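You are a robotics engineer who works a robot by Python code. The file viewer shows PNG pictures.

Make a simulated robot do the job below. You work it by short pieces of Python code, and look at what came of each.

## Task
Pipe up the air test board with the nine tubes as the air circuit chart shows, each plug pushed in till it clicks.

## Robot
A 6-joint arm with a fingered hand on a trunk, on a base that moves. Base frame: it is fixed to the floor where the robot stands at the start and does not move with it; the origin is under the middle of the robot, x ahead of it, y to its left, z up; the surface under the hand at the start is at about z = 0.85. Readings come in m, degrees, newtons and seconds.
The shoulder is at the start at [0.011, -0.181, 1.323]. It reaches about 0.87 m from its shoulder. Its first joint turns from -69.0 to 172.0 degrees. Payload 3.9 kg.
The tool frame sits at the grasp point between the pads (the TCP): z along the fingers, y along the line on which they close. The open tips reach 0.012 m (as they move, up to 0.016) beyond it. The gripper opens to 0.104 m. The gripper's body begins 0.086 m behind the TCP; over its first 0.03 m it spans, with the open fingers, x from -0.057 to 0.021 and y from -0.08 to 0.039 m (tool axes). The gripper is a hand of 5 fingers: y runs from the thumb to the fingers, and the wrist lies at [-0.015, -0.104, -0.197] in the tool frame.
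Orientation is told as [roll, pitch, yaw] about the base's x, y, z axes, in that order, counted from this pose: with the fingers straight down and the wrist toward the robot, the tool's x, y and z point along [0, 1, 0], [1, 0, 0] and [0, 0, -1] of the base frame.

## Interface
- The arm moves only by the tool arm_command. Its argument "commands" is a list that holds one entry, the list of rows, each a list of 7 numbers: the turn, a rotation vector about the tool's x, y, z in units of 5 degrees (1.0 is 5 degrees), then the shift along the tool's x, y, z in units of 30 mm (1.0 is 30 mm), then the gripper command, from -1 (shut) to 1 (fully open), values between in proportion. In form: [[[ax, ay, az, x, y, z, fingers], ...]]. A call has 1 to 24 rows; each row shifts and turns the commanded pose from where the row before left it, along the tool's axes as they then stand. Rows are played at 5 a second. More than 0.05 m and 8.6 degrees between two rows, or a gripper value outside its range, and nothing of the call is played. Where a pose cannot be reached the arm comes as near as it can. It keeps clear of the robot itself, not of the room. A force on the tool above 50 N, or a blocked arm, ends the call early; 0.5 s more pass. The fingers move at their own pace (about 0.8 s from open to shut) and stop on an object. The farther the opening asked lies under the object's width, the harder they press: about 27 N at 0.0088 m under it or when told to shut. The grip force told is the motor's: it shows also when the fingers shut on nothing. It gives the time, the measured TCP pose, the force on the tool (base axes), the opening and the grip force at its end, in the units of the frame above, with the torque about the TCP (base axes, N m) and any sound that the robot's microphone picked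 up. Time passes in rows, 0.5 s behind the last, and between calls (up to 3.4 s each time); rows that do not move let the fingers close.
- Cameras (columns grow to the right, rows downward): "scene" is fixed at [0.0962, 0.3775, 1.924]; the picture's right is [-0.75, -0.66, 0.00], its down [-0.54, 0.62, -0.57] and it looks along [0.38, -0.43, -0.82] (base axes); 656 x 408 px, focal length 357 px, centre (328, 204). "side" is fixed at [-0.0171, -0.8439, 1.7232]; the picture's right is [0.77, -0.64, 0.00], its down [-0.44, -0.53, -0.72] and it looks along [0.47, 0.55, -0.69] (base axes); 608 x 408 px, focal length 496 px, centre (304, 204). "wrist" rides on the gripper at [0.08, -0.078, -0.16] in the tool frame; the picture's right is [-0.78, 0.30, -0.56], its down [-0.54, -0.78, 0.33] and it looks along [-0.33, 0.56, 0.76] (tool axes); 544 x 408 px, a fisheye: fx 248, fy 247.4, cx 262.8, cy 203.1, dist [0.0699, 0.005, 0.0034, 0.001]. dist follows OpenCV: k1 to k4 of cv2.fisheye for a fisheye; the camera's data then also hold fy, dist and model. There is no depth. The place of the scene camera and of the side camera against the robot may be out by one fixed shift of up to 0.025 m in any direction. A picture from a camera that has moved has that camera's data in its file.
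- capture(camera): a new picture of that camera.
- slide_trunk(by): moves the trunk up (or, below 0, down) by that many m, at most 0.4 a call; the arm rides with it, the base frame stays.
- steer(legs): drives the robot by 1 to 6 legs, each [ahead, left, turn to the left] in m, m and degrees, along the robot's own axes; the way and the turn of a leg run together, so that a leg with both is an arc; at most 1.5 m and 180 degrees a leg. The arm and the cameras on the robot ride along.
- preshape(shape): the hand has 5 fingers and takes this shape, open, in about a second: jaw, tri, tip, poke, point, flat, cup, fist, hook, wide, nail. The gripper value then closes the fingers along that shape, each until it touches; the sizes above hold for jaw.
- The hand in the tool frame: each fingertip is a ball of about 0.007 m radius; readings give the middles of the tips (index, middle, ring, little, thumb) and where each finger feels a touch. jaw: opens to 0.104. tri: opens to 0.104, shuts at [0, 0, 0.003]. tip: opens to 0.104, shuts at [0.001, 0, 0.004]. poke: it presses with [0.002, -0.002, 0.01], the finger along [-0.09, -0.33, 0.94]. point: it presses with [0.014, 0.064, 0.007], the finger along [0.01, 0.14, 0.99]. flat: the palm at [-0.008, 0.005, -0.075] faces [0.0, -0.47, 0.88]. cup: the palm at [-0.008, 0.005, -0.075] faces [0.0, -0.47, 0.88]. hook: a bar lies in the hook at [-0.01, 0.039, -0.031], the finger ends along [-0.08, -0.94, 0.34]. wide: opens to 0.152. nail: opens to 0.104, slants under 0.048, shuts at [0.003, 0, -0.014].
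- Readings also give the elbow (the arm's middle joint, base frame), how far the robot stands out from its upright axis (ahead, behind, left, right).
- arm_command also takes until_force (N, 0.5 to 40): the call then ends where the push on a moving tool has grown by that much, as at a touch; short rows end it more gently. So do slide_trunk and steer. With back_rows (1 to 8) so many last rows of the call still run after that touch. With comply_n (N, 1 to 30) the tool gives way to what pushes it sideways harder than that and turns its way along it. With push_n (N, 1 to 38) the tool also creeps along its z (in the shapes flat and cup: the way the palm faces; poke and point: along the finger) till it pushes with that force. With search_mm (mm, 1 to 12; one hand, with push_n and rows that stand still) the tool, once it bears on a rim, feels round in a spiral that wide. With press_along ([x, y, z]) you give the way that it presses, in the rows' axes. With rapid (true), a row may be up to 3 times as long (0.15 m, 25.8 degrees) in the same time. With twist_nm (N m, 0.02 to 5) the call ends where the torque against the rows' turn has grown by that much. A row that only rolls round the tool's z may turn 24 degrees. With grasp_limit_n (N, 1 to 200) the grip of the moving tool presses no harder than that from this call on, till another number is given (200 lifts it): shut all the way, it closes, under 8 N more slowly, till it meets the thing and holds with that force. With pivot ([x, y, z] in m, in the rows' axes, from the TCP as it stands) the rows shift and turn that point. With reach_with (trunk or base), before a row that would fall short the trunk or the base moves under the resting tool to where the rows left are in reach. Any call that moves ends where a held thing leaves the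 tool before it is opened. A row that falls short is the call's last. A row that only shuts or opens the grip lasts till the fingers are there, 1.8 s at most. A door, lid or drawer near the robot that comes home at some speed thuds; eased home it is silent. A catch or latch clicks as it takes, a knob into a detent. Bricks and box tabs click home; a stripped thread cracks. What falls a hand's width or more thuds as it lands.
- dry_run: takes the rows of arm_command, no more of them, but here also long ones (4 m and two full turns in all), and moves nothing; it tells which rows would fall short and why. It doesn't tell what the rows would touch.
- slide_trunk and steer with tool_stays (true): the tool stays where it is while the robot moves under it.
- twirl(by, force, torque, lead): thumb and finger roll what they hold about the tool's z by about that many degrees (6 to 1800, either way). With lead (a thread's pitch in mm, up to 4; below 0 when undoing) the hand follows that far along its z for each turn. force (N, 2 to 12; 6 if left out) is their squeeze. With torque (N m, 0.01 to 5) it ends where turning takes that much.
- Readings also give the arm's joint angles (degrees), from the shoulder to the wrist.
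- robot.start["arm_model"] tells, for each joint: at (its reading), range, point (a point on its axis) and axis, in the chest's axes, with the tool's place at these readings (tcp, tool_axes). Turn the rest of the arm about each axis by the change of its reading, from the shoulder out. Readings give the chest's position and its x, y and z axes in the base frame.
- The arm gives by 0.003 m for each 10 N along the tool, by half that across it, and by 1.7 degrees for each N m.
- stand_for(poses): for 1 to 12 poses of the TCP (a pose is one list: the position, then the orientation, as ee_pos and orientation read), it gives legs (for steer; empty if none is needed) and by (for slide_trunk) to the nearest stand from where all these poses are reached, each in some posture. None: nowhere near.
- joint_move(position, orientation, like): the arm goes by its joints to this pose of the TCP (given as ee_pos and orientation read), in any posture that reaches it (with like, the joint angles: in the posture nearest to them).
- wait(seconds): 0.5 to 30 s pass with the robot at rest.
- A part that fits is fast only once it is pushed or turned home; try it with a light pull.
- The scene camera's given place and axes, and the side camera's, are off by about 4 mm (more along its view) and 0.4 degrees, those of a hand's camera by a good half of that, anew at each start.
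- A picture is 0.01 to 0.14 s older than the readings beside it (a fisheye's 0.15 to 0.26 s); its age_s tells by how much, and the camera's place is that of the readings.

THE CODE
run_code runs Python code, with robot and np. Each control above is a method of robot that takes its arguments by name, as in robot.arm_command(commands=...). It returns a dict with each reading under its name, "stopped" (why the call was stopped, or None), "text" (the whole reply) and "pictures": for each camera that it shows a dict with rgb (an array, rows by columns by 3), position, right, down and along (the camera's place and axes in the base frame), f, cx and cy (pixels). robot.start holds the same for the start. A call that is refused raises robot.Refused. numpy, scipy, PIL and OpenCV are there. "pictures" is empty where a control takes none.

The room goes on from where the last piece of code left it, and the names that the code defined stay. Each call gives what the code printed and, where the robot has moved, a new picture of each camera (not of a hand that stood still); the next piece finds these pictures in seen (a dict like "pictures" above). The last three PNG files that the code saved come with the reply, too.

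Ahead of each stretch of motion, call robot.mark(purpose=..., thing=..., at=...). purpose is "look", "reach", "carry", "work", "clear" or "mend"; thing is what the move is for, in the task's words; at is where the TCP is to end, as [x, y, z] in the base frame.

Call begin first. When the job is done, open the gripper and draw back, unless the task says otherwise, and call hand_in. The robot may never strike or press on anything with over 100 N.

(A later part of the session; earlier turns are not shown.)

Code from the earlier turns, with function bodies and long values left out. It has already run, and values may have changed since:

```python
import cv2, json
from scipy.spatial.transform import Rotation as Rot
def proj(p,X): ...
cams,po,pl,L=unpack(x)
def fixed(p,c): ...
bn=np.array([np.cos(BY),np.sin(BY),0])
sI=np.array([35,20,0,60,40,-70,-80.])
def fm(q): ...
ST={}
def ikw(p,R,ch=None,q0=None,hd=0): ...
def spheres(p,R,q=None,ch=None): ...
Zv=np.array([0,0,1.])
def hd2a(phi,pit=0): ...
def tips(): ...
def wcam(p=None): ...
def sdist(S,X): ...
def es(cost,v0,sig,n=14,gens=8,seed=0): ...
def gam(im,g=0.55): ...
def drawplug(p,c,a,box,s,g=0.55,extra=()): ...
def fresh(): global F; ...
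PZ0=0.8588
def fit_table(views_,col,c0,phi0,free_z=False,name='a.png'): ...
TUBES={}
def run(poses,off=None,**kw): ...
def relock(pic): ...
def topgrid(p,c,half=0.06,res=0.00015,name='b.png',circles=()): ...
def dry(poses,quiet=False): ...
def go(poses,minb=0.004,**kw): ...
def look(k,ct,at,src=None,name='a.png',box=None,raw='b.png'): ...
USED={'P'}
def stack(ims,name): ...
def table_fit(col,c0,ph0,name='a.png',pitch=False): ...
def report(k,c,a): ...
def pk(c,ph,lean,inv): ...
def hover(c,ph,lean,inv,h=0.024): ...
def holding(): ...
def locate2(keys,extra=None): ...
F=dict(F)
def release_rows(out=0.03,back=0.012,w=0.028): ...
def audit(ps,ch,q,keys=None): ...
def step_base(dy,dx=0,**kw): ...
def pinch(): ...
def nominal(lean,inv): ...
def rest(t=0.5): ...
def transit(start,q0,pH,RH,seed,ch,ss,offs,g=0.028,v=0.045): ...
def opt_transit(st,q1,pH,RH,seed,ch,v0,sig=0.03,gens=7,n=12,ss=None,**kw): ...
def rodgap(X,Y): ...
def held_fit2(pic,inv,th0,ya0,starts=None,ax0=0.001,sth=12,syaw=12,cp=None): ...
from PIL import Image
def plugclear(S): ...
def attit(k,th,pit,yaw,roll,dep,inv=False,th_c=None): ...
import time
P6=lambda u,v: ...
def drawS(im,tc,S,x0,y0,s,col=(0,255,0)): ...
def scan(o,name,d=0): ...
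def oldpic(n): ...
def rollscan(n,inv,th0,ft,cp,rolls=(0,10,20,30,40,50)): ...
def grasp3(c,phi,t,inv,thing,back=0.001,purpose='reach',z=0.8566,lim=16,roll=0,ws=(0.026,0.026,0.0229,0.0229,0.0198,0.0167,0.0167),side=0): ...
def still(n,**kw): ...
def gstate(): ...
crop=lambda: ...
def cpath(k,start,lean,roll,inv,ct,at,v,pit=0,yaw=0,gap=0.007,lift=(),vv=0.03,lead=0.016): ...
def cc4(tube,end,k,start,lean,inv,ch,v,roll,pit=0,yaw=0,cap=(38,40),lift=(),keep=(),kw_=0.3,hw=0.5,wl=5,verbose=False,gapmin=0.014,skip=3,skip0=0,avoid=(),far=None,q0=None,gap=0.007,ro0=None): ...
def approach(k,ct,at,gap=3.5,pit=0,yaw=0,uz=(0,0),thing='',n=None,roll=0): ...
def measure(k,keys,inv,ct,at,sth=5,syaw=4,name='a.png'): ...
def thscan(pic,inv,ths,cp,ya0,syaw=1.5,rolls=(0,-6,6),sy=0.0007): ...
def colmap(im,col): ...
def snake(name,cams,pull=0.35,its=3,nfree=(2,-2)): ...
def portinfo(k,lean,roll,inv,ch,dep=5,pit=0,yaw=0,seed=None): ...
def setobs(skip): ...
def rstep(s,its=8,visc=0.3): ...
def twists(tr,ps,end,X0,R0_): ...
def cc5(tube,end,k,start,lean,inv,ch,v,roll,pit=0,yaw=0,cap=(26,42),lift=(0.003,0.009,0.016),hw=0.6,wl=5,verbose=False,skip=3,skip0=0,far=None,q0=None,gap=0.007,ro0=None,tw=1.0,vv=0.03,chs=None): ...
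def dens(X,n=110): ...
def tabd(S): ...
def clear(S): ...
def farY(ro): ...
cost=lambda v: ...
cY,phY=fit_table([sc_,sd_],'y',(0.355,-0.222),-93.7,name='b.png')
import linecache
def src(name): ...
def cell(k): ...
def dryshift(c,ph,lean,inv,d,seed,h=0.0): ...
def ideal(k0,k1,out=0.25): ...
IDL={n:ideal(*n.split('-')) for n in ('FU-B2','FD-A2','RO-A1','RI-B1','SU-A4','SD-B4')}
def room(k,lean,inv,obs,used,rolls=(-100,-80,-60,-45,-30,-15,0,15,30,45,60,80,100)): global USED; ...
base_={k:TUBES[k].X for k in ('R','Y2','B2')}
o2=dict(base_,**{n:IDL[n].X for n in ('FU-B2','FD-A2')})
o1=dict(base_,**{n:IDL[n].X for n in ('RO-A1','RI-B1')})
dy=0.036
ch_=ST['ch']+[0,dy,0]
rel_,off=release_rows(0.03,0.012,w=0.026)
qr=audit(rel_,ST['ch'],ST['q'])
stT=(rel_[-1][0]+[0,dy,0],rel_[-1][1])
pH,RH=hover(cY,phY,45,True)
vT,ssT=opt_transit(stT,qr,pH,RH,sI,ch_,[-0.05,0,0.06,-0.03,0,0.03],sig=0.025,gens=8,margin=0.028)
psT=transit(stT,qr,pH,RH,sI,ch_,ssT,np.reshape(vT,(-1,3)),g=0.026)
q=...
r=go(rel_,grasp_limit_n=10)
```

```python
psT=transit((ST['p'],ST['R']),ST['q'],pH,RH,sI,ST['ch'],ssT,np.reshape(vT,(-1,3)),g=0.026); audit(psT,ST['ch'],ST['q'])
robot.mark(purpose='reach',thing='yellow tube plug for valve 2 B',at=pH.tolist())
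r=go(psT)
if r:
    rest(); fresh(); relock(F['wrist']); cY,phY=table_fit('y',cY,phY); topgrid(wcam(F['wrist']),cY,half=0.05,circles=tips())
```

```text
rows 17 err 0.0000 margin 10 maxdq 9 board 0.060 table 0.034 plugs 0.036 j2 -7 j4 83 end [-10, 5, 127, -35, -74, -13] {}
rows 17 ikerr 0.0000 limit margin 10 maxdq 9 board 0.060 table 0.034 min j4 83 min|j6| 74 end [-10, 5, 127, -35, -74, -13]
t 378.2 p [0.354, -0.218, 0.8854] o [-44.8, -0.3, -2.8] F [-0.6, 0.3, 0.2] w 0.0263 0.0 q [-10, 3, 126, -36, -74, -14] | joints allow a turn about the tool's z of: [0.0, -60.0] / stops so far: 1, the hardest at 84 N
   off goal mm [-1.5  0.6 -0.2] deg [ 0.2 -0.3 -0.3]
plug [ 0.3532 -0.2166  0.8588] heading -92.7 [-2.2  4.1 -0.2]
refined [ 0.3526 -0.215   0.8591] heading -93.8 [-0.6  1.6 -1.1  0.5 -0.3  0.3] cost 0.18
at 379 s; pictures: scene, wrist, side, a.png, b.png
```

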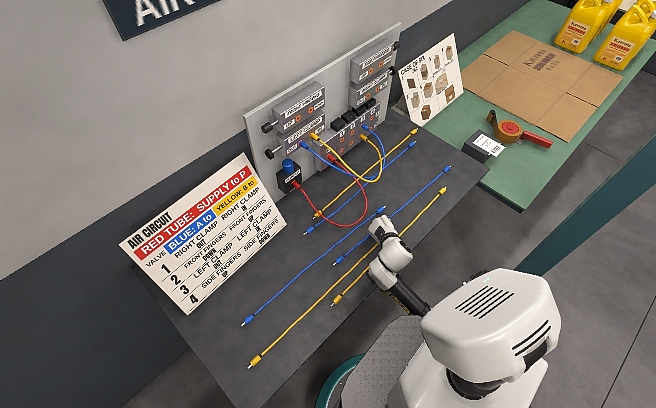

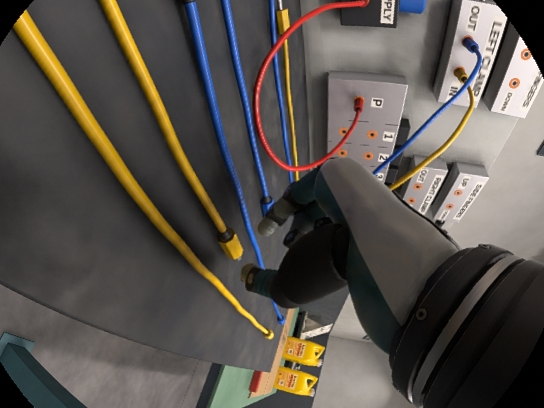

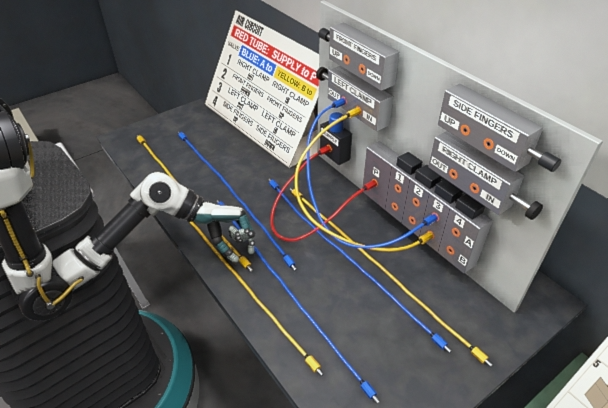

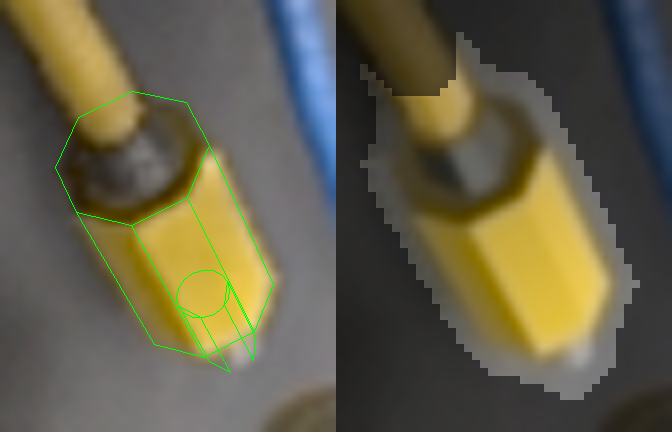

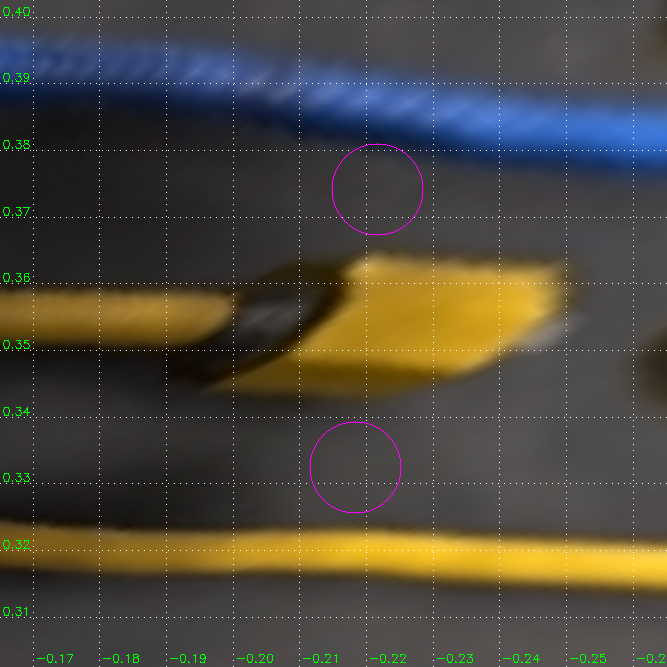

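```python
def sidecheck(cs,ph,cam='side',h=24,s=22,name='a.png'):
    p=fixed(F[cam],cam); u,v=proj(p,cs[0])[0]; bb=(int(u-h),int(v-h-6),int(u-h)+2*h,int(v-h-6)+2*h); ims=[]
    for c in cs:
        im=drawplug(p,np.array(c),hd2a(ph),bb,s//len(cs)+4,0.8)
        for X in tips():
            e=(proj(p,X[:3])[0]-bb[:2])*(s//len(cs)+4); cv2.circle(im,(int(e[0]),int(e[1])),int(0.007*p['f']/((X[:3]-p['position'])@p['along'])*(s//len(cs)+4)),(255,0,255),1)
        ims.append(im)
    Image.fromarray(np.hstack(ims)).save(name)
sidecheck([cY,np.array([0.3554,-0.2207,PZ0])],phY)
print(ST['r']['ee_pos'],ST['p'])
```

```text
[0.3537, -0.2177, 0.8849] [ 0.3537 -0.2176  0.8853]
at 379 s; pictures: a.png
```

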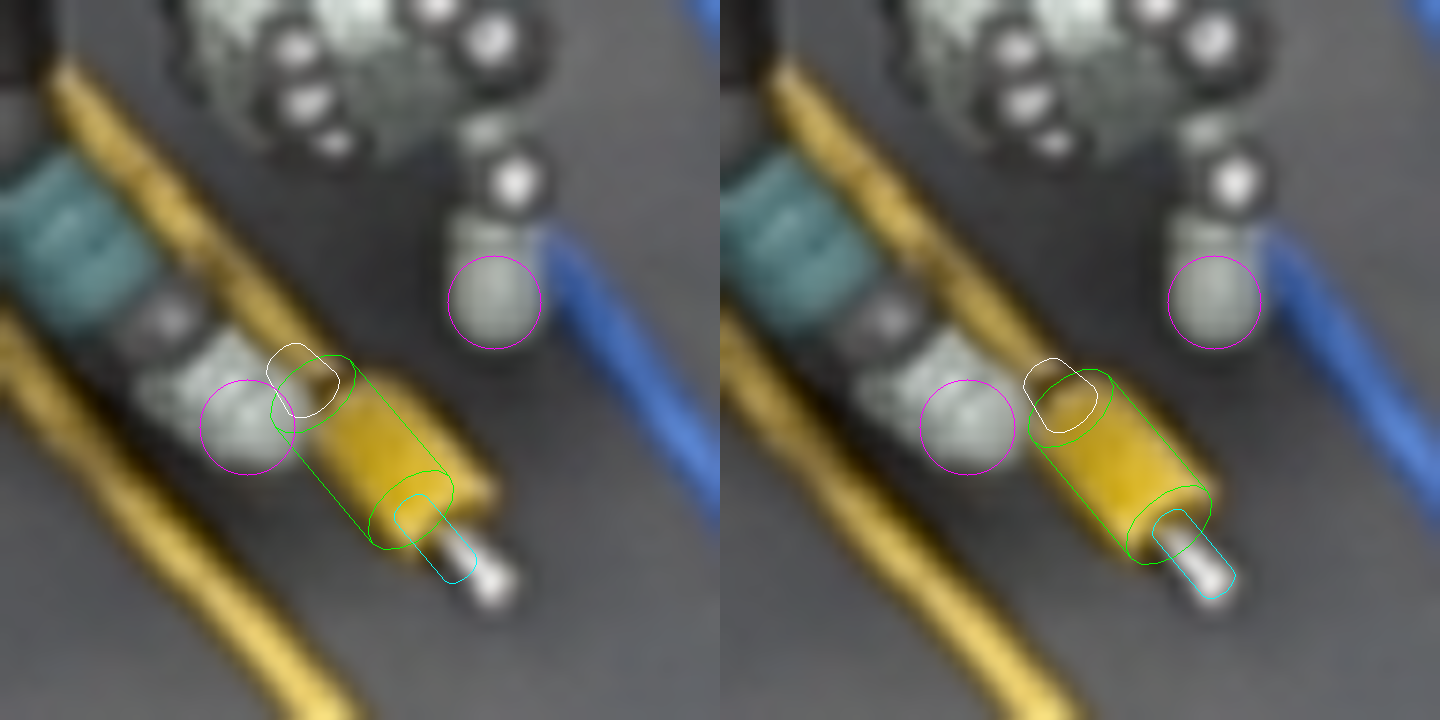

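```python
def tri(rays):
    A=np.zeros((3,3)); b=np.zeros(3)
    for o,x,w in rays:
        d=(x-o)/np.linalg.norm(x-o); M=(np.eye(3)-np.outer(d,d))*w; A+=M; b+=M@o
    X=np.linalg.solve(A,b); print('tri',X.round(4),[round(float(np.linalg.norm(np.cross(X-o,(x-o)/np.linalg.norm(x-o))))*1000,1) for o,x,w in rays]); return X
sd_=fixed(F['side'],'side'); cS,phS=fit_table([sd_],'y',(0.3554,-0.2207),-93.5,name='b.png')
cW=cY.copy(); wc=wcam(F['wrist'])
X_=tri([(wc['position'],cW,4),(sd_['position'],cS,1)])
p_keep,R_keep=ST['p'].copy(),ST['R'].copy()
locate2(['A1','B1','A2','FU','FD','RO','RI','SU','SD']); print(np.degrees(Rot.from_matrix(ST['R']@R_keep.T).as_rotvec()).round(2))
c2=ST['p']+ST['R']@(R_keep.T@(cW-p_keep)); o2_=ST['p']+ST['R']@(R_keep.T@(wc['position']-p_keep)); print(c2, o2_+(c2-o2_)*(PZ0-o2_[2])/(c2[2]-o2_[2]))
ST['p'],ST['R']=p_keep,R_keep
```

```text
plug [ 0.3555 -0.222   0.8588] heading -92.6 [ 0.1 -1.3  0.9]
tri [ 0.3552 -0.2208  0.8565] [0.3, 1.1]
hand [ 0.3541 -0.2176  0.8852] shift [0.4 0.  0.1] ['A1', 'A2', 'FU', 'FD', 'RO', 'RI', 'SU', 'SD']
[0.01 0.03 0.02]
[ 0.353 -0.215  0.859] [ 0.3532 -0.2155  0.8588]
at 379 s; pictures: b.png
```

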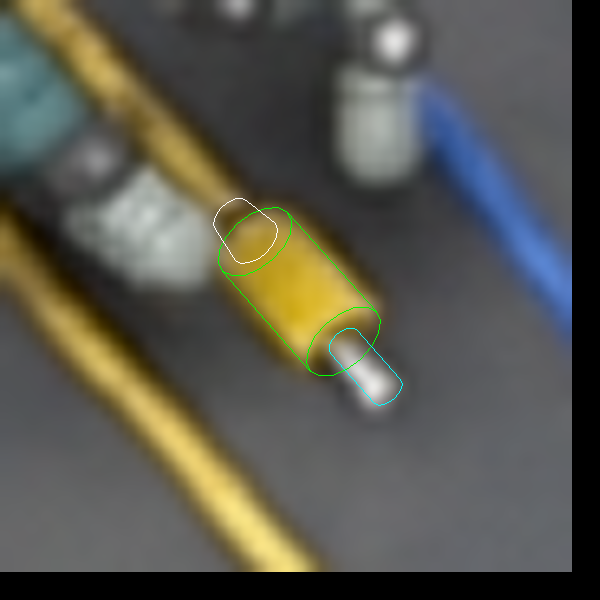

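```python
cY=np.array([0.3549,-0.2202,PZ0]); phY=-93.3; ch_=ST['ch'].copy(); stY=pk(cY[:2],phY,45,True)
cost=lambda v: cc6('Y3',1,'B2',stY,45,True,ch_,v,-45,far=farY)
v0=[0.41,-0.42,0.915,-76,-18,4, 0.47,-0.495,0.985,-48,-42,12, 0.605,-0.41,1.005,-12,-47,6]
t_=time.time(); best=es(cost,v0,[0.015,0.02,0.01,6,6,5]*3,n=12,gens=9); print(best[0],best[1].round(3).tolist(),time.time()-t_)
out_=cc6('Y3',1,'B2',stY,45,True,ch_,best[1],-45,far=farY,verbose=True)
```

```text
4.4405876820406265 [0.414, -0.415, 0.932, -75.531, -21.957, 6.622, 0.466, -0.534, 0.979, -40.899, -44.347, 17.471, 0.608, -0.392, 1.009, -8.569, -47.798, 20.243] 33.03727078437805
cost 4.44 len 0.59 pen 0.00 hook 0.20 (up 0.000 hard 0.34) hand 0.01
 pivot [8, 11, 13, 14, 15, 15, 15, 15, 14, 14, 12, 10, 8, 4, 2, 1, 1, 5, 9, 11, 11, 8, 4, -1, -3] 
 other [-1, -1, -1, -1, -3, -4, -6, -8, -11, -13, -16, -19, -22, -25, -27, -29, -29, -26, -22, -20, -18, -13, -12, -12, -13] far end [ 0.377  0.012  0.858 91.654]
 hand-tube [70, 66, 57, 44, 35, 30, 30, 33, 37, 41, 44, 43, 37, 20, 12, 18, 37, 49, 48, 39, 36, 35] 
 plug-tube [96, 94, 96, 102, 97, 91, 87, 86, 87, 93, 95, 92, 78, 56, 34, 21, 25, 40, 50, 44, 42, 43] 
 tip [251, 254, 257, 254, 251, 251, 262, 254, 236, 220, 207, 195, 185, 173, 157, 134, 104, 79, 58, 46, 47, 32, 24, 15, 5] 
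 own tube [53, 53, 53, 52, 52, 51, 50, 48, 47, 45, 42, 41, 39, 39, 42, 44, 45, 46, 45, 44, 41, 40] [('Y2', 16, [-0.06, -0.07, 0.11]), ('B2', 15, [-0.09, -0.04, 0.17])]
rows 25 err 0.0000 margin 20 maxdq 12 board 0.027 table 0.012 plugs 0.038 j2 4 j4 51 end [52, 32, 51, 32, -72, -137] {'B2': (11, 17), 'B4': (14, 0), 'Y4': (14, 0)}
at 379 s; pictures: a.png
```

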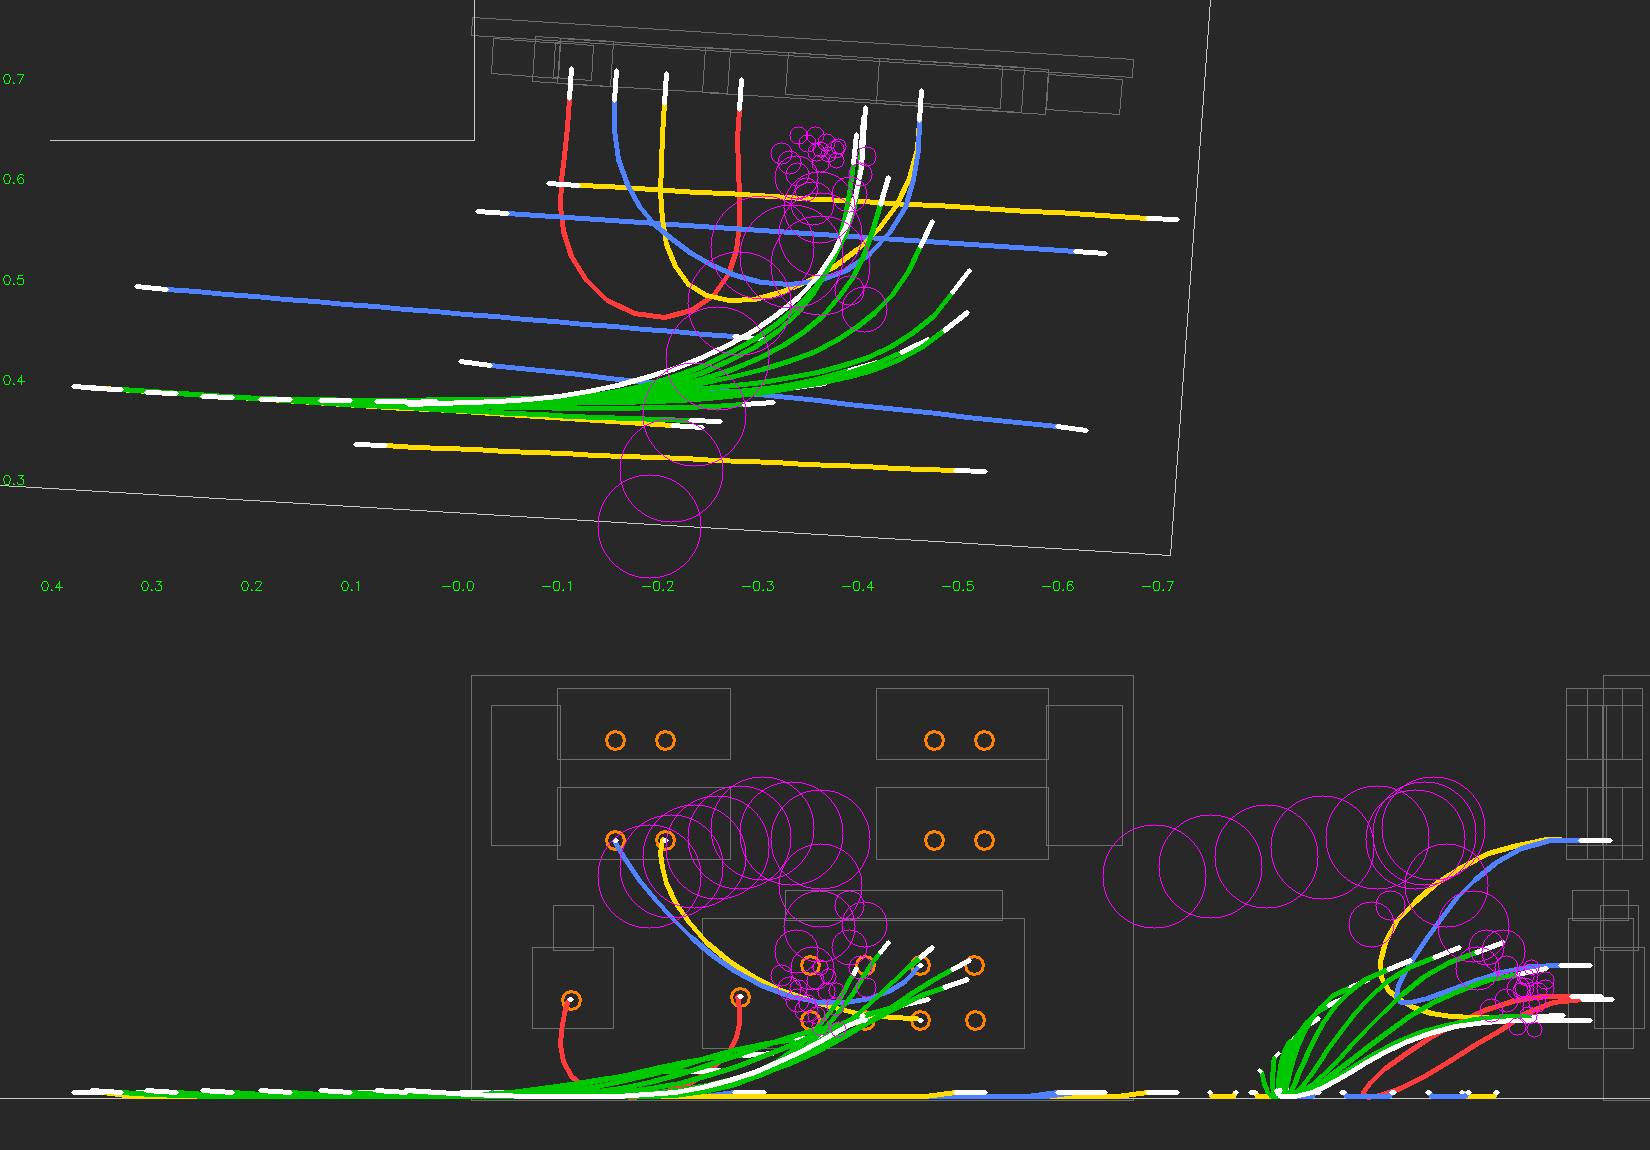

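```python
vB2=best[1].copy()
hits=[k for k in linecache.cache if k.startswith('code') and 'grasp3(' in cell(k) and 'def src' not in cell(k)]; print(hits)
i0=int(hits[-1][4:])
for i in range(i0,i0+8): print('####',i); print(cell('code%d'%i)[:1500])
```

```text
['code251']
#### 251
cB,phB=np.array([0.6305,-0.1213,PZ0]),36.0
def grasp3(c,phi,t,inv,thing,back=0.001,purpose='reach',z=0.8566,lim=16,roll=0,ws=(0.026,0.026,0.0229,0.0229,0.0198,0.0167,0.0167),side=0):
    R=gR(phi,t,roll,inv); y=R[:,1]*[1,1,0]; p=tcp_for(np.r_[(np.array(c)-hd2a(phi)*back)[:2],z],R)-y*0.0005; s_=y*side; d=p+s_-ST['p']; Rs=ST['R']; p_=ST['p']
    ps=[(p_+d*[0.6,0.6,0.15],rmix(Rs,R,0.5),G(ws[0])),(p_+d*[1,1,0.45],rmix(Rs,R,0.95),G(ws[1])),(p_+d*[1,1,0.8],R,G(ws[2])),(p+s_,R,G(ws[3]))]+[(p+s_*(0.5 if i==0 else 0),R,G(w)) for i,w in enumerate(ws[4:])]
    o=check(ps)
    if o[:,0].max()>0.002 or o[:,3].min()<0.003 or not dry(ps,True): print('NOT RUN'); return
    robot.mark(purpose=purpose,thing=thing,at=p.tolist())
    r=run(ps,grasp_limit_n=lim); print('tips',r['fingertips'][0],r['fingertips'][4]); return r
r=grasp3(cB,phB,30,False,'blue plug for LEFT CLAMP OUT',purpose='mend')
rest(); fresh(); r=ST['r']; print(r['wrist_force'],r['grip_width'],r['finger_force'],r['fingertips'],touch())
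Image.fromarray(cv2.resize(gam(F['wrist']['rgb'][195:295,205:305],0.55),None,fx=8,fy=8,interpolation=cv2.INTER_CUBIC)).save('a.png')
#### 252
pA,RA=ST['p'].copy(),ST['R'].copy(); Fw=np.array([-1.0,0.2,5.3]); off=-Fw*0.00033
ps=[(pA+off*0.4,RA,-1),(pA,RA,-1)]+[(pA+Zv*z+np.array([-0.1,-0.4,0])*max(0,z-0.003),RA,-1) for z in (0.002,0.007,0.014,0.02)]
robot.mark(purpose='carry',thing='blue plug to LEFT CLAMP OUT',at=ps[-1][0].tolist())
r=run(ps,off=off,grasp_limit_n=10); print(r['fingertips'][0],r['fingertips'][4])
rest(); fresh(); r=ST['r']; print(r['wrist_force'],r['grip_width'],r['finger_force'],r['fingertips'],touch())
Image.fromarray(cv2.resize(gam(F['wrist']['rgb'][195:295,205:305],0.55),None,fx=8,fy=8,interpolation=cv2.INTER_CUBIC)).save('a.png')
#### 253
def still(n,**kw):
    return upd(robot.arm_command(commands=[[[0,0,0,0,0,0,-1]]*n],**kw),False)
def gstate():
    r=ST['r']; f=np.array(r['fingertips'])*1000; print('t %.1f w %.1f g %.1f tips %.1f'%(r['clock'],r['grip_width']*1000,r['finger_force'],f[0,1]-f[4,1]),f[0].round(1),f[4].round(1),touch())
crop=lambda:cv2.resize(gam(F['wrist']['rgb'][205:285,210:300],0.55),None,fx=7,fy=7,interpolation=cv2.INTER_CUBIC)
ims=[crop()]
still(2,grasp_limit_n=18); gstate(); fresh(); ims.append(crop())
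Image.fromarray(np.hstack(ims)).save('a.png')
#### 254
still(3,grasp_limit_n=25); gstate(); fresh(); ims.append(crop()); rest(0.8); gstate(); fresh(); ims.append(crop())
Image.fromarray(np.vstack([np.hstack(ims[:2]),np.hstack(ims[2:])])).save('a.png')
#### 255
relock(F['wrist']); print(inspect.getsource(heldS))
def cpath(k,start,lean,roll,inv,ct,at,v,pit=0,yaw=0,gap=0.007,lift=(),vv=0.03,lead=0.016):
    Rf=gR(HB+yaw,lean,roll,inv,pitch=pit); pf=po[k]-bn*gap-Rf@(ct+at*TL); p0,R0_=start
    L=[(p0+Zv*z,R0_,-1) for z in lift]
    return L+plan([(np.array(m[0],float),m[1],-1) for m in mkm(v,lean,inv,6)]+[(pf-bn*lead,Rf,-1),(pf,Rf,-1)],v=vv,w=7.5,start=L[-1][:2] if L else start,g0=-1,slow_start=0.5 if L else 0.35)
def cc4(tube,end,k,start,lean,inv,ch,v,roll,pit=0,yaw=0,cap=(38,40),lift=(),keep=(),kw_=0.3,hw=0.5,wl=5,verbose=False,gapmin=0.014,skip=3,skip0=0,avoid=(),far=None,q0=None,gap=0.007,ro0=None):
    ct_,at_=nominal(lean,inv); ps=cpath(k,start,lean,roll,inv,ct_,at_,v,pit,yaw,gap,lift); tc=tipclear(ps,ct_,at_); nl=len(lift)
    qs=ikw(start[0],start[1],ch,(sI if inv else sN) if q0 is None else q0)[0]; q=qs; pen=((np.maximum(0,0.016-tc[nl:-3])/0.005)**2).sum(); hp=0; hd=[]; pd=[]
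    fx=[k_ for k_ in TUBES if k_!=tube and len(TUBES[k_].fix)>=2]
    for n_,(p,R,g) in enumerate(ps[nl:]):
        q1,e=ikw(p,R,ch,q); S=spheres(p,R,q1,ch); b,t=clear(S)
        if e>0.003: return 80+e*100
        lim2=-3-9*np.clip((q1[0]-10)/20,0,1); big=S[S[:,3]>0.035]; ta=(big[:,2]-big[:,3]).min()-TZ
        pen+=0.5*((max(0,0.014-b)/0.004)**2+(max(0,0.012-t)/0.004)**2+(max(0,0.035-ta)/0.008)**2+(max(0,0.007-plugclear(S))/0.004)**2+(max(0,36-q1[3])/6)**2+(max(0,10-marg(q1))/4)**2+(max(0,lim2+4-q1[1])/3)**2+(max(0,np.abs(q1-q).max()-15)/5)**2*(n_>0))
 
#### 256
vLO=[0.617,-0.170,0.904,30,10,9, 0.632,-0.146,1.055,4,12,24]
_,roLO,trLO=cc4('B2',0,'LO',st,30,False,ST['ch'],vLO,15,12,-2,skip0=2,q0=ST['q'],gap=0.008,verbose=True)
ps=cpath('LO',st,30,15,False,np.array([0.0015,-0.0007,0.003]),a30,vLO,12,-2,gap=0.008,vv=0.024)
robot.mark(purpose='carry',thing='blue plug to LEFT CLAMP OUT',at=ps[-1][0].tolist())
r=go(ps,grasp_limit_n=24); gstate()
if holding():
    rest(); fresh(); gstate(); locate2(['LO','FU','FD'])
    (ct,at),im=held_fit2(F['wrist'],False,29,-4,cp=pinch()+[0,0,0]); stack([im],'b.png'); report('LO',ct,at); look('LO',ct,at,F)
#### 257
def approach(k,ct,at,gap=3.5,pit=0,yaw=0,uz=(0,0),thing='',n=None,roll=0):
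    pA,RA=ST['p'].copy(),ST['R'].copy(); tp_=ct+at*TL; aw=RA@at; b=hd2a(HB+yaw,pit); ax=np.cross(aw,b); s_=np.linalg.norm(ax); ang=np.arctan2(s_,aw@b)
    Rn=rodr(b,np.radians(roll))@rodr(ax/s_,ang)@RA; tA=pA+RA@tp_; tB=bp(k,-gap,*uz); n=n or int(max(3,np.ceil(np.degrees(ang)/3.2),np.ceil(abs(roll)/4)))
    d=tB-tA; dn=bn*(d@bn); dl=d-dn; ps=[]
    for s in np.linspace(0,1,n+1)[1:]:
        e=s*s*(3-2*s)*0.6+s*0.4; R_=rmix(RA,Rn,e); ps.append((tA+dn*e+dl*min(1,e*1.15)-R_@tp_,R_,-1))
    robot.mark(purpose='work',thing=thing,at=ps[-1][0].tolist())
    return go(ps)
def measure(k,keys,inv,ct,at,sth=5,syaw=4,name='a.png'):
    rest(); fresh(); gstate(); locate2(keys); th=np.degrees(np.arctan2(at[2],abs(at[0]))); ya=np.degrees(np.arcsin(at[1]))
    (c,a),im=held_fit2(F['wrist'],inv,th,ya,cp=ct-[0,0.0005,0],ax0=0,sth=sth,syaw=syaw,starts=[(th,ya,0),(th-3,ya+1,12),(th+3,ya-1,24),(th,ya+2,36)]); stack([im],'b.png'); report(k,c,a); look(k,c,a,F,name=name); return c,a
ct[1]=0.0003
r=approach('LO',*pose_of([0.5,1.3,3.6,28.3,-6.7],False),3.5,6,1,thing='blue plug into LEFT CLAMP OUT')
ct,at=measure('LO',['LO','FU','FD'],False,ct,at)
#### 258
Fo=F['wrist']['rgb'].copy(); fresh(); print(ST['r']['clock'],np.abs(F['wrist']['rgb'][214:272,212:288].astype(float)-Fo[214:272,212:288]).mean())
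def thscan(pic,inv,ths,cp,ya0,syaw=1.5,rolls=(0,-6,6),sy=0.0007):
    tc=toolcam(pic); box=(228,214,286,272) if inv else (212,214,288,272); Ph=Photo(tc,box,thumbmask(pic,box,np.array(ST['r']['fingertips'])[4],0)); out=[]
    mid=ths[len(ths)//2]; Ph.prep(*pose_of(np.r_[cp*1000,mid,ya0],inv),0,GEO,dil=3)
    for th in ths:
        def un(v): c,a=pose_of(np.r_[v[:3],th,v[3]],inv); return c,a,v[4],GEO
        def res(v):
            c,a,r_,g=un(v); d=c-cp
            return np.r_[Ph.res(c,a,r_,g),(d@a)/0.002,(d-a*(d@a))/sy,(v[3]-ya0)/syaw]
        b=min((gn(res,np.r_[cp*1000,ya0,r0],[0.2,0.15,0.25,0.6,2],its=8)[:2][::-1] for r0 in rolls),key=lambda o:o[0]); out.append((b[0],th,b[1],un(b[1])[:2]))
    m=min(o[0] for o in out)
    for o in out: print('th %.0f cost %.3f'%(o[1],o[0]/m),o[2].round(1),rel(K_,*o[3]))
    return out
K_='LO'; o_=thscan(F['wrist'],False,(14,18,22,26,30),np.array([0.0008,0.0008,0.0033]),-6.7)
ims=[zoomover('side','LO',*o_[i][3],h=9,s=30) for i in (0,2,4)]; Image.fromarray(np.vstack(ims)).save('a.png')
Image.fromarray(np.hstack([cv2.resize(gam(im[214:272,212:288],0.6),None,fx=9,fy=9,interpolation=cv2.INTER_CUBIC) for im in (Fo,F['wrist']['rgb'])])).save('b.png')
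at 379 s; pictures: none, as the robot has not moved
```

```python
r=grasp3(cY,phY,45,True,'yellow tube plug for valve 2 B',z=0.8560)
rest(); fresh(); gstate(); print(ST['r']['wrist_force'])
def cropi(inv=True): return cv2.resize(gam(F['wrist']['rgb'][200:290,205:305],0.6),None,fx=7,fy=7,interpolation=cv2.INTER_CUBIC)
Image.fromarray(cropi()).save('b.png'); sidecheck([cY],phY,h=20,s=14)
```

```text
rows 7 ikerr 0.0000 limit margin 19 maxdq 2 board 0.229 table 0.007 min j4 122 min|j6| 70 end [-11, 3, 122, -38, -70, -10]
t 380.9 p [0.3562, -0.2173, 0.8598] o [-45.1, -0.2, -2.7] F [1.7, 0.4, 5.3] w 0.0171 5.3 q [-11, 3, 122, -38, -69, -11] | mean force: [1.1, -0.67, 5.5] / touch: [[0.0013, 0.0112, 0.0065], -, -, -, [0.0003, -0.0062, 0.0018]] / joints allow a turn about the tool's z of: [0.0, -70.0] / stops so far: 1, the hardest at 84 N
   off goal mm [ 1.6 -0.2  1. ] deg [-0.1 -0.2  0.6]
tips [0.0012, 0.0128, 0.003] [0.0, -0.0117, 0.0016]
t 381.4 w 17.2 g 3.3 tips 26.4 [ 1.2 12.8  3. ] [  0.  -13.6   1.9] [[0.0028, 0.0127, 0.0103], -, -, -, [0.0006, -0.01, 0.0051]]
[0.1, -0.1, 5.8]
at 381 s; pictures: scene, wrist, side, b.png, a.png
```

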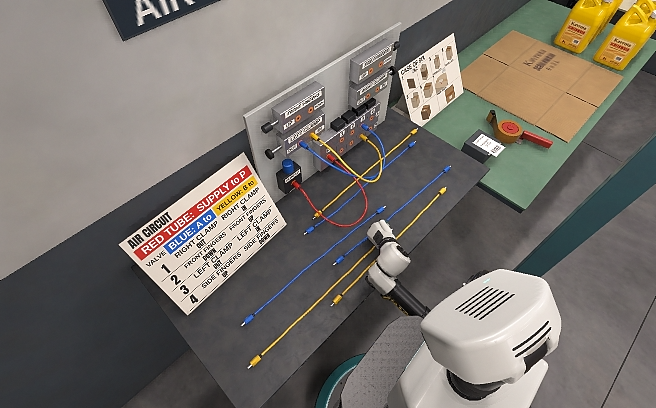

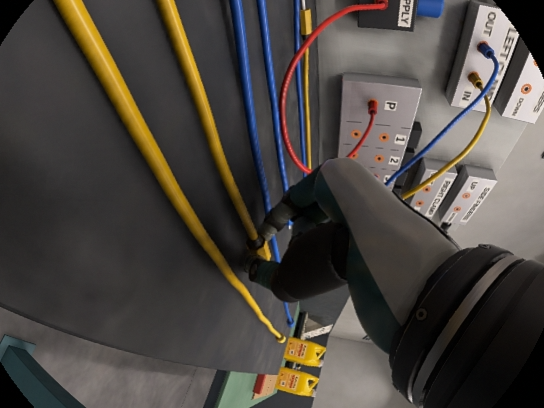

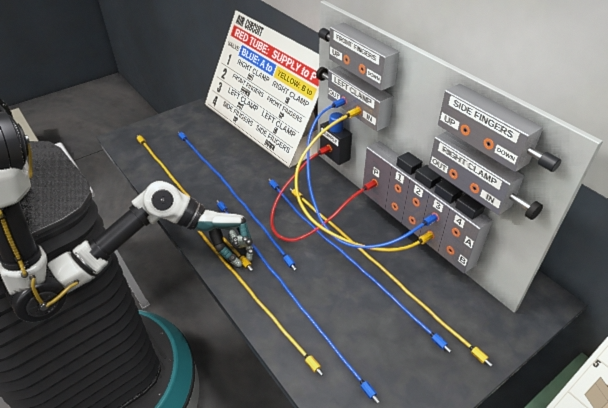

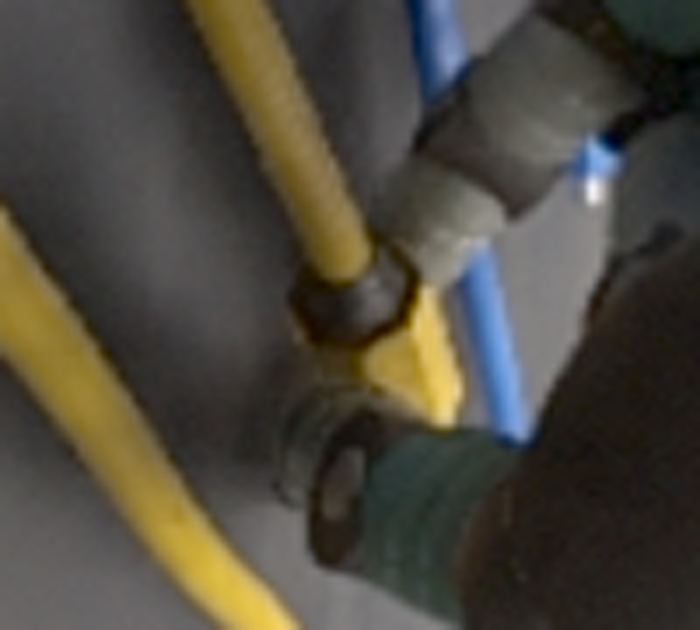

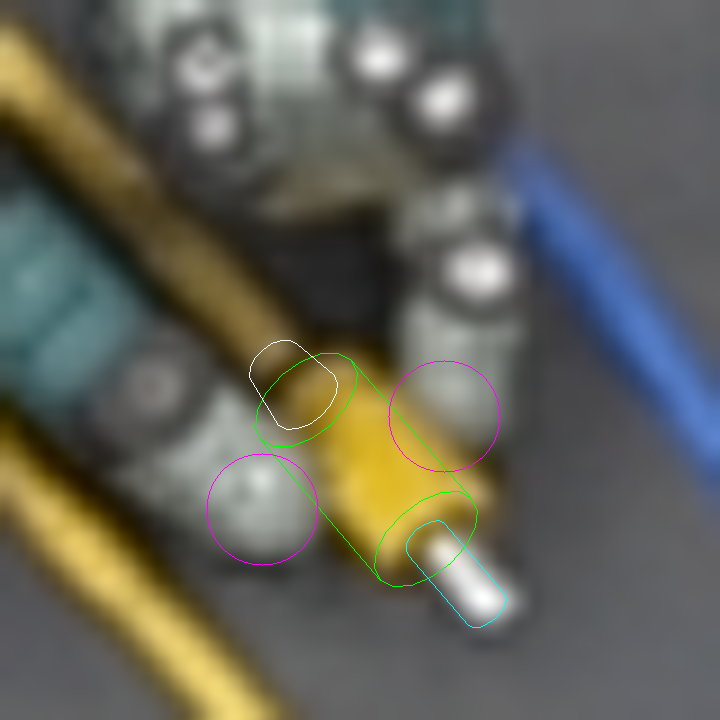

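```python
def tipd():
    f=ST['r']['fingertips']; return (f[0][1]-f[4][1])*1000
def liftup(thing,at,zs=(0.002,0.007,0.016),drift=(0,0,0)):
    pA,RA=ST['p'].copy(),ST['R'].copy(); off=-np.array(ST['r']['wrist_force'])*0.00033
    ps=[(pA+off*0.4,RA,-1),(pA,RA,-1)]+[(pA+Zv*z+np.array(drift)*max(0,z-0.003),RA,-1) for z in zs]
    robot.mark(purpose='carry',thing=thing,at=list(map(float,at)))
    r=run(ps,off=off,grasp_limit_n=10); gstate(); return r
ct,at=nominal(45,True)
r=liftup('yellow plug to valve 2 B',po['B2']-bn*0.035)
ok=23.5<tipd()<28 and not r['stopped']
if ok:
    ps=cpath('B2',(ST['p'],ST['R']),45,-45,True,ct,at,vB2,0,0,gap=0.008)
    r=go(ps,grasp_limit_n=19); gstate()
    if r and holding():
        rest(); fresh(); gstate(); locate2(['A1','B1','A2','B2','A4','B4'])
        (ct,at),im=held_fit2(F['wrist'],True,45,0,cp=pinch()); stack([im],'b.png'); report('B2',ct,at); look('B2',ct,at,F)
```

```text
t 383.4 p [0.3566, -0.2154, 0.8748] o [-45.1, 0.1, -2.8] F [-0.2, -0.5, -0.3] w 0.0146 4.8 q [-10, 2, 125, -38, -72, -14] | touch: [[0.0008, 0.0083, 0.0034], -, -, -, [-0.0002, -0.0072, 0.0042]] / joints allow a turn about the tool's z of: [0.0, -60.0] / stops so far: 1, the hardest at 84 N
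   off goal mm [ 1.7  1.6 -2. ] deg [ 0.   0.2 -0.1]
t 383.4 w 14.6 g 4.8 tips 26.5 [ 1.2 12.8  3. ] [  0.2 -13.7   3.4] [[0.0008, 0.0083, 0.0034], -, -, -, [-0.0002, -0.0072, 0.0042]]
rows 22 ikerr 0.0000 limit margin 20 maxdq 12 board 0.028 table 0.027 min j4 52 min|j6| 54 end [52, 32, 52, 32, -72, -137]
t 389.1 p [0.6365, -0.4126, 0.9312] o [-44.8, 45.1, 86.2] F [-0.9, 0.3, 0.6] w 0.0135 8.5 q [50, 33, 55, 32, -73, -135] | touch: [[0.0008, 0.0078, 0.0033], -, -, -, [0.0, -0.007, 0.0017]] / joints allow a turn about the tool's z of: [90.0, -60.0] / stops so far: 1, the hardest at 84 N
   off goal mm [-4.2 -2.7  0.3] deg [-0.1  0.1 -0.3]
t 389.1 w 13.5 g 8.5 tips 24.5 [ 1.3 12.6  4. ] [  0.6 -11.9   2.2] [[0.0008, 0.0078, 0.0033], -, -, -, [0.0, -0.007, 0.0017]]
t 389.7 w 13.5 g 9.1 tips 24.5 [ 1.3 12.6  4. ] [  0.6 -11.9   2.2] [[0.0016, 0.0083, 0.0032], -, -, -, [0.0, -0.0069, 0.0024]]
hand [ 0.6386 -0.412   0.9315] shift [1.8 0.4 0.9] ['A2', 'A4', 'B4']
held [ 1.3  0.1  4.1 46.6 -1.7 -5.3] cost 0.123 [(1.0, 46.7, -1.7), (1.01, 46.6, -1.7), (1.02, 47.1, -0.7), (1.02, 46.0, -2.5)]
tip (n,u,z) mm [-9.8 -3.7 -1.1] pitch -0.1 yaw -2.7
at 390 s; pictures: scene, wrist, side, b.png, a.png
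```

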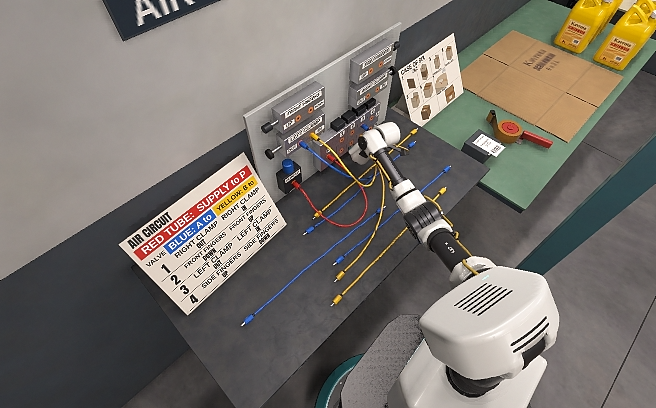

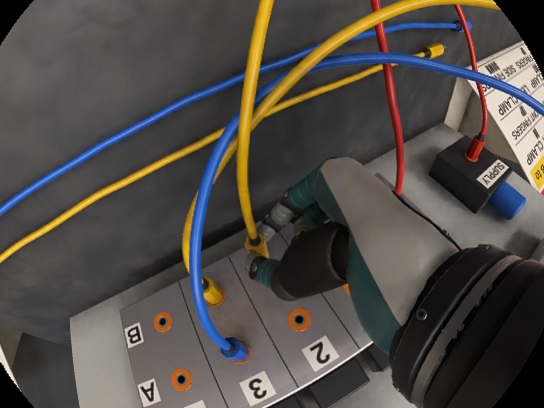

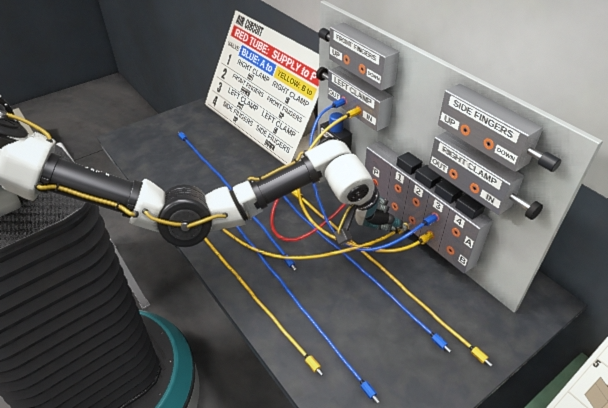

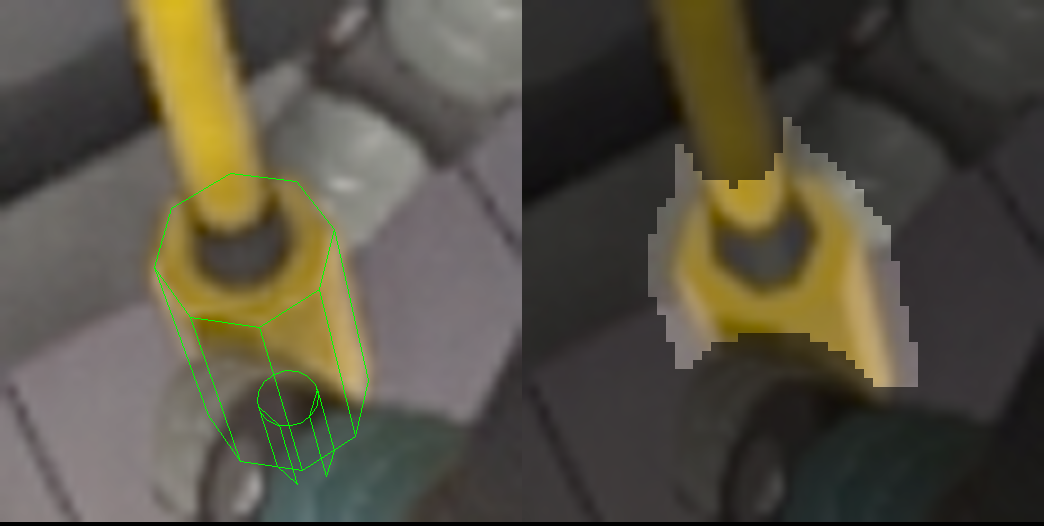

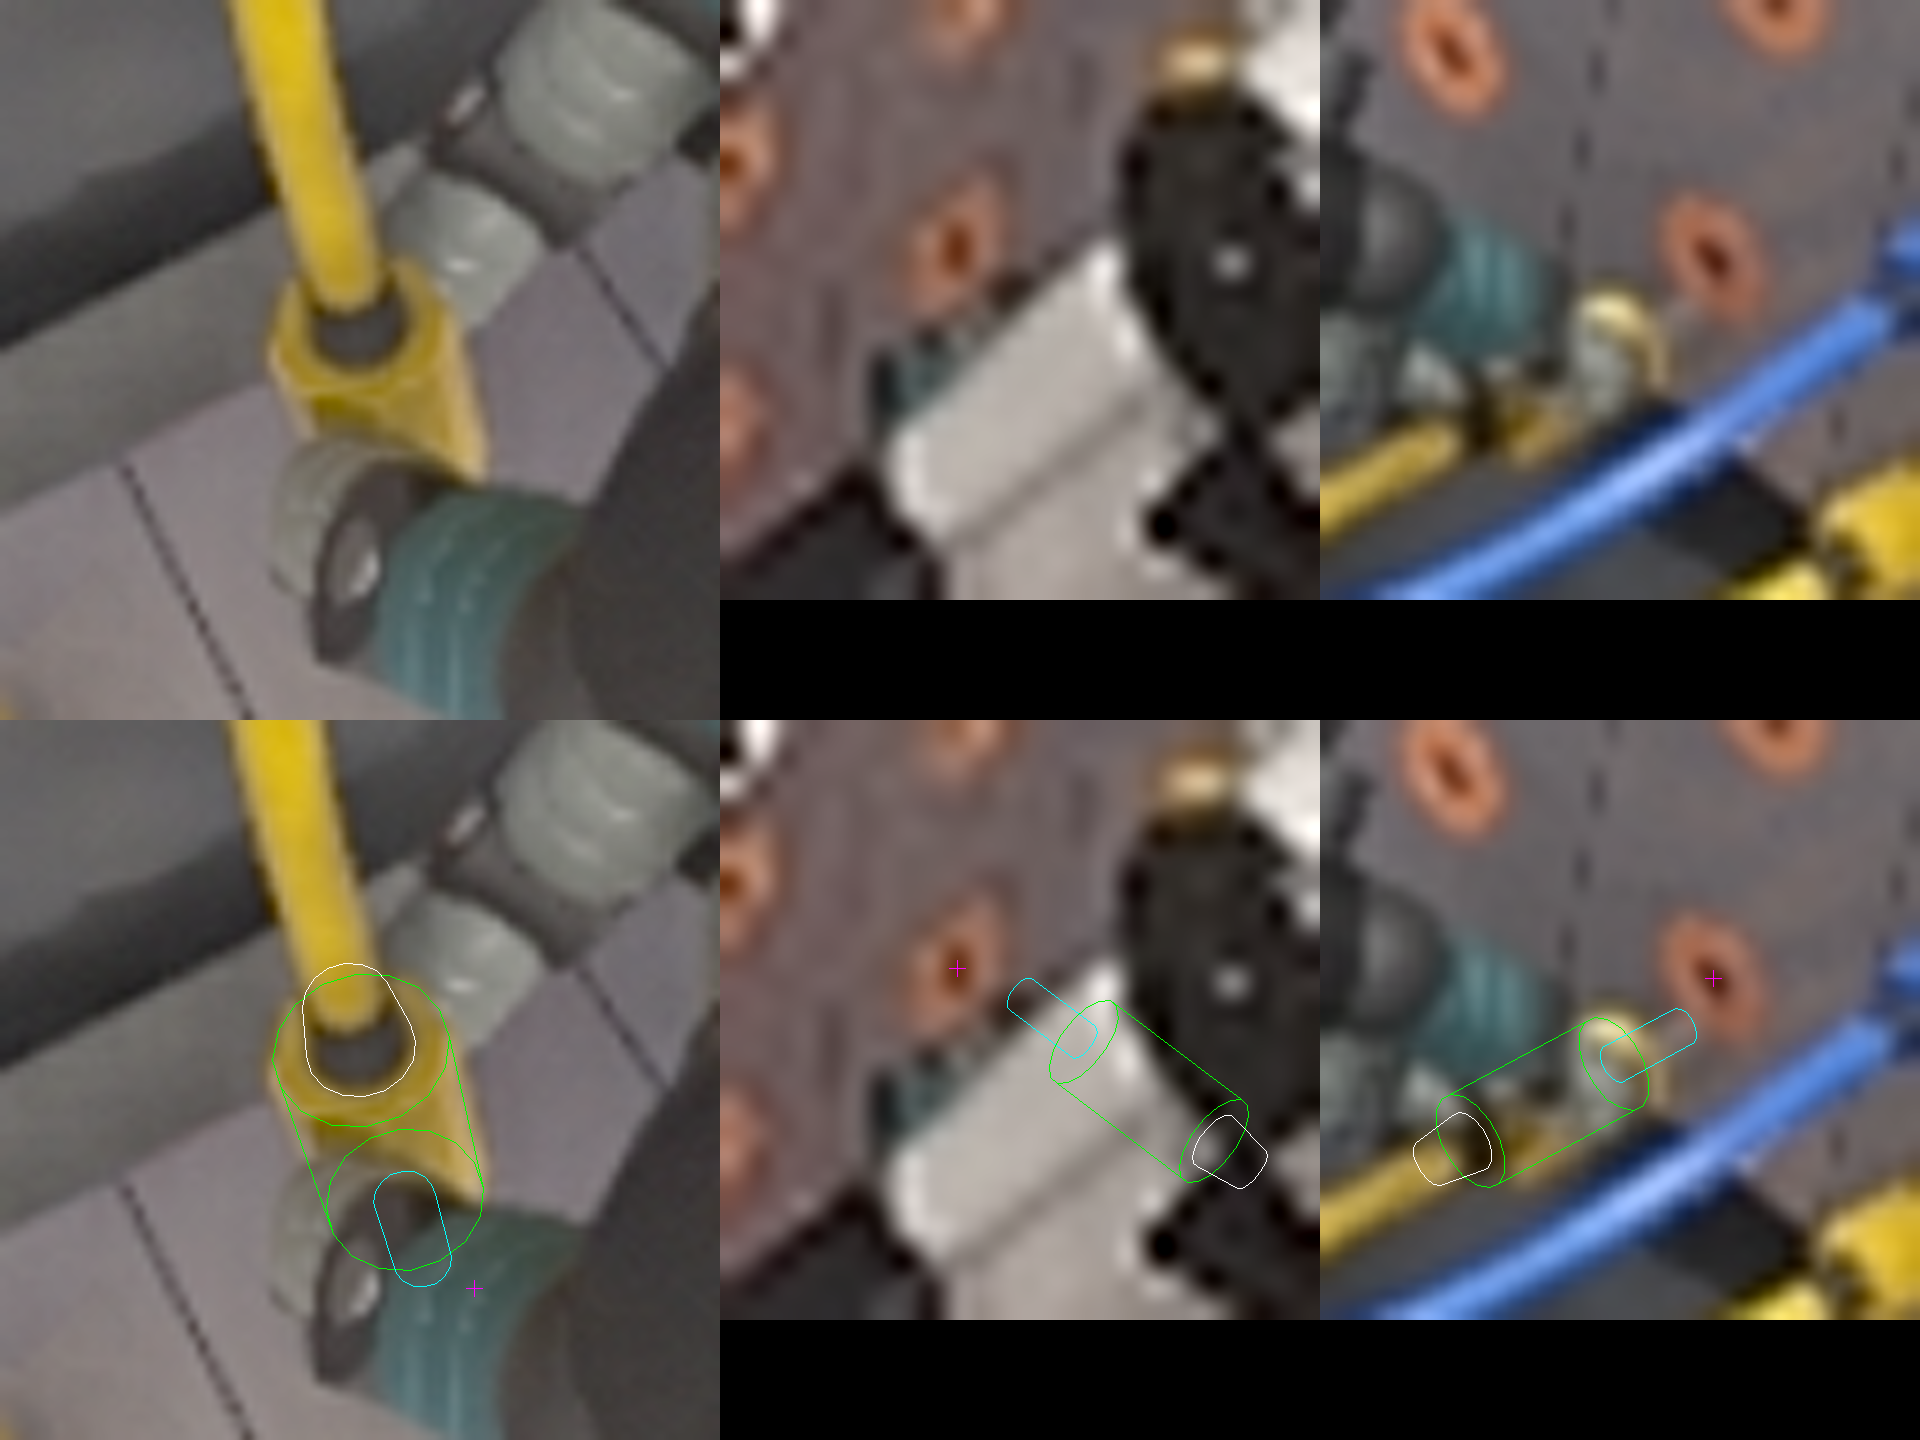

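```python
r=approach('B2',ct,at,3.5,0,0,thing='yellow plug into valve 2 B')
ct,at=measure('B2',['A1','B1','A2','A4','B4'],True,ct,at)
```

```text
rows 3 ikerr 0.0000 limit margin 32 maxdq 2 board 0.026 table 0.063 min j4 51 min|j6| 73 end [53, 32, 51, 33, -73, -140]
t 390.8 p [0.644, -0.411, 0.932] o [-44.7, 44.9, 89.1] F [0.0, -1.1, -0.2] w 0.0136 8.7 q [52, 32, 52, 33, -73, -140] | touch: [[0.0012, 0.008, 0.003], -, -, -, [-0.0001, -0.0065, 0.0021]] / joints allow a turn about the tool's z of: [100.0, -50.0] / stops so far: 1, the hardest at 84 N
   off goal mm [-0.8 -0.9 -0.5] deg [0.1 0.2 0.2]
t 391.4 w 13.9 g 9.1 tips 24.5 [ 1.3 12.6  4. ] [  0.6 -11.9   2.2] [[0.0022, 0.0081, 0.0034], -, -, -, [0.0013, -0.0065, 0.0015]]
hand [ 0.6455 -0.4107  0.9326] shift [0.9 0.9 1.3] ['A2', 'A4', 'B4']
held [ 1.6 -0.1  4.  46.7 -3.2 42. ] cost 0.150 [(1.0, 46.6, -3.2), (1.01, 47.1, -2.5), (1.02, 46.1, -4.1), (1.03, 47.0, -2.9)]
tip (n,u,z) mm [-3.1 -1.2  0.4] pitch 0.7 yaw -1.0
at 392 s; pictures: scene, wrist, side, b.png, a.png
```

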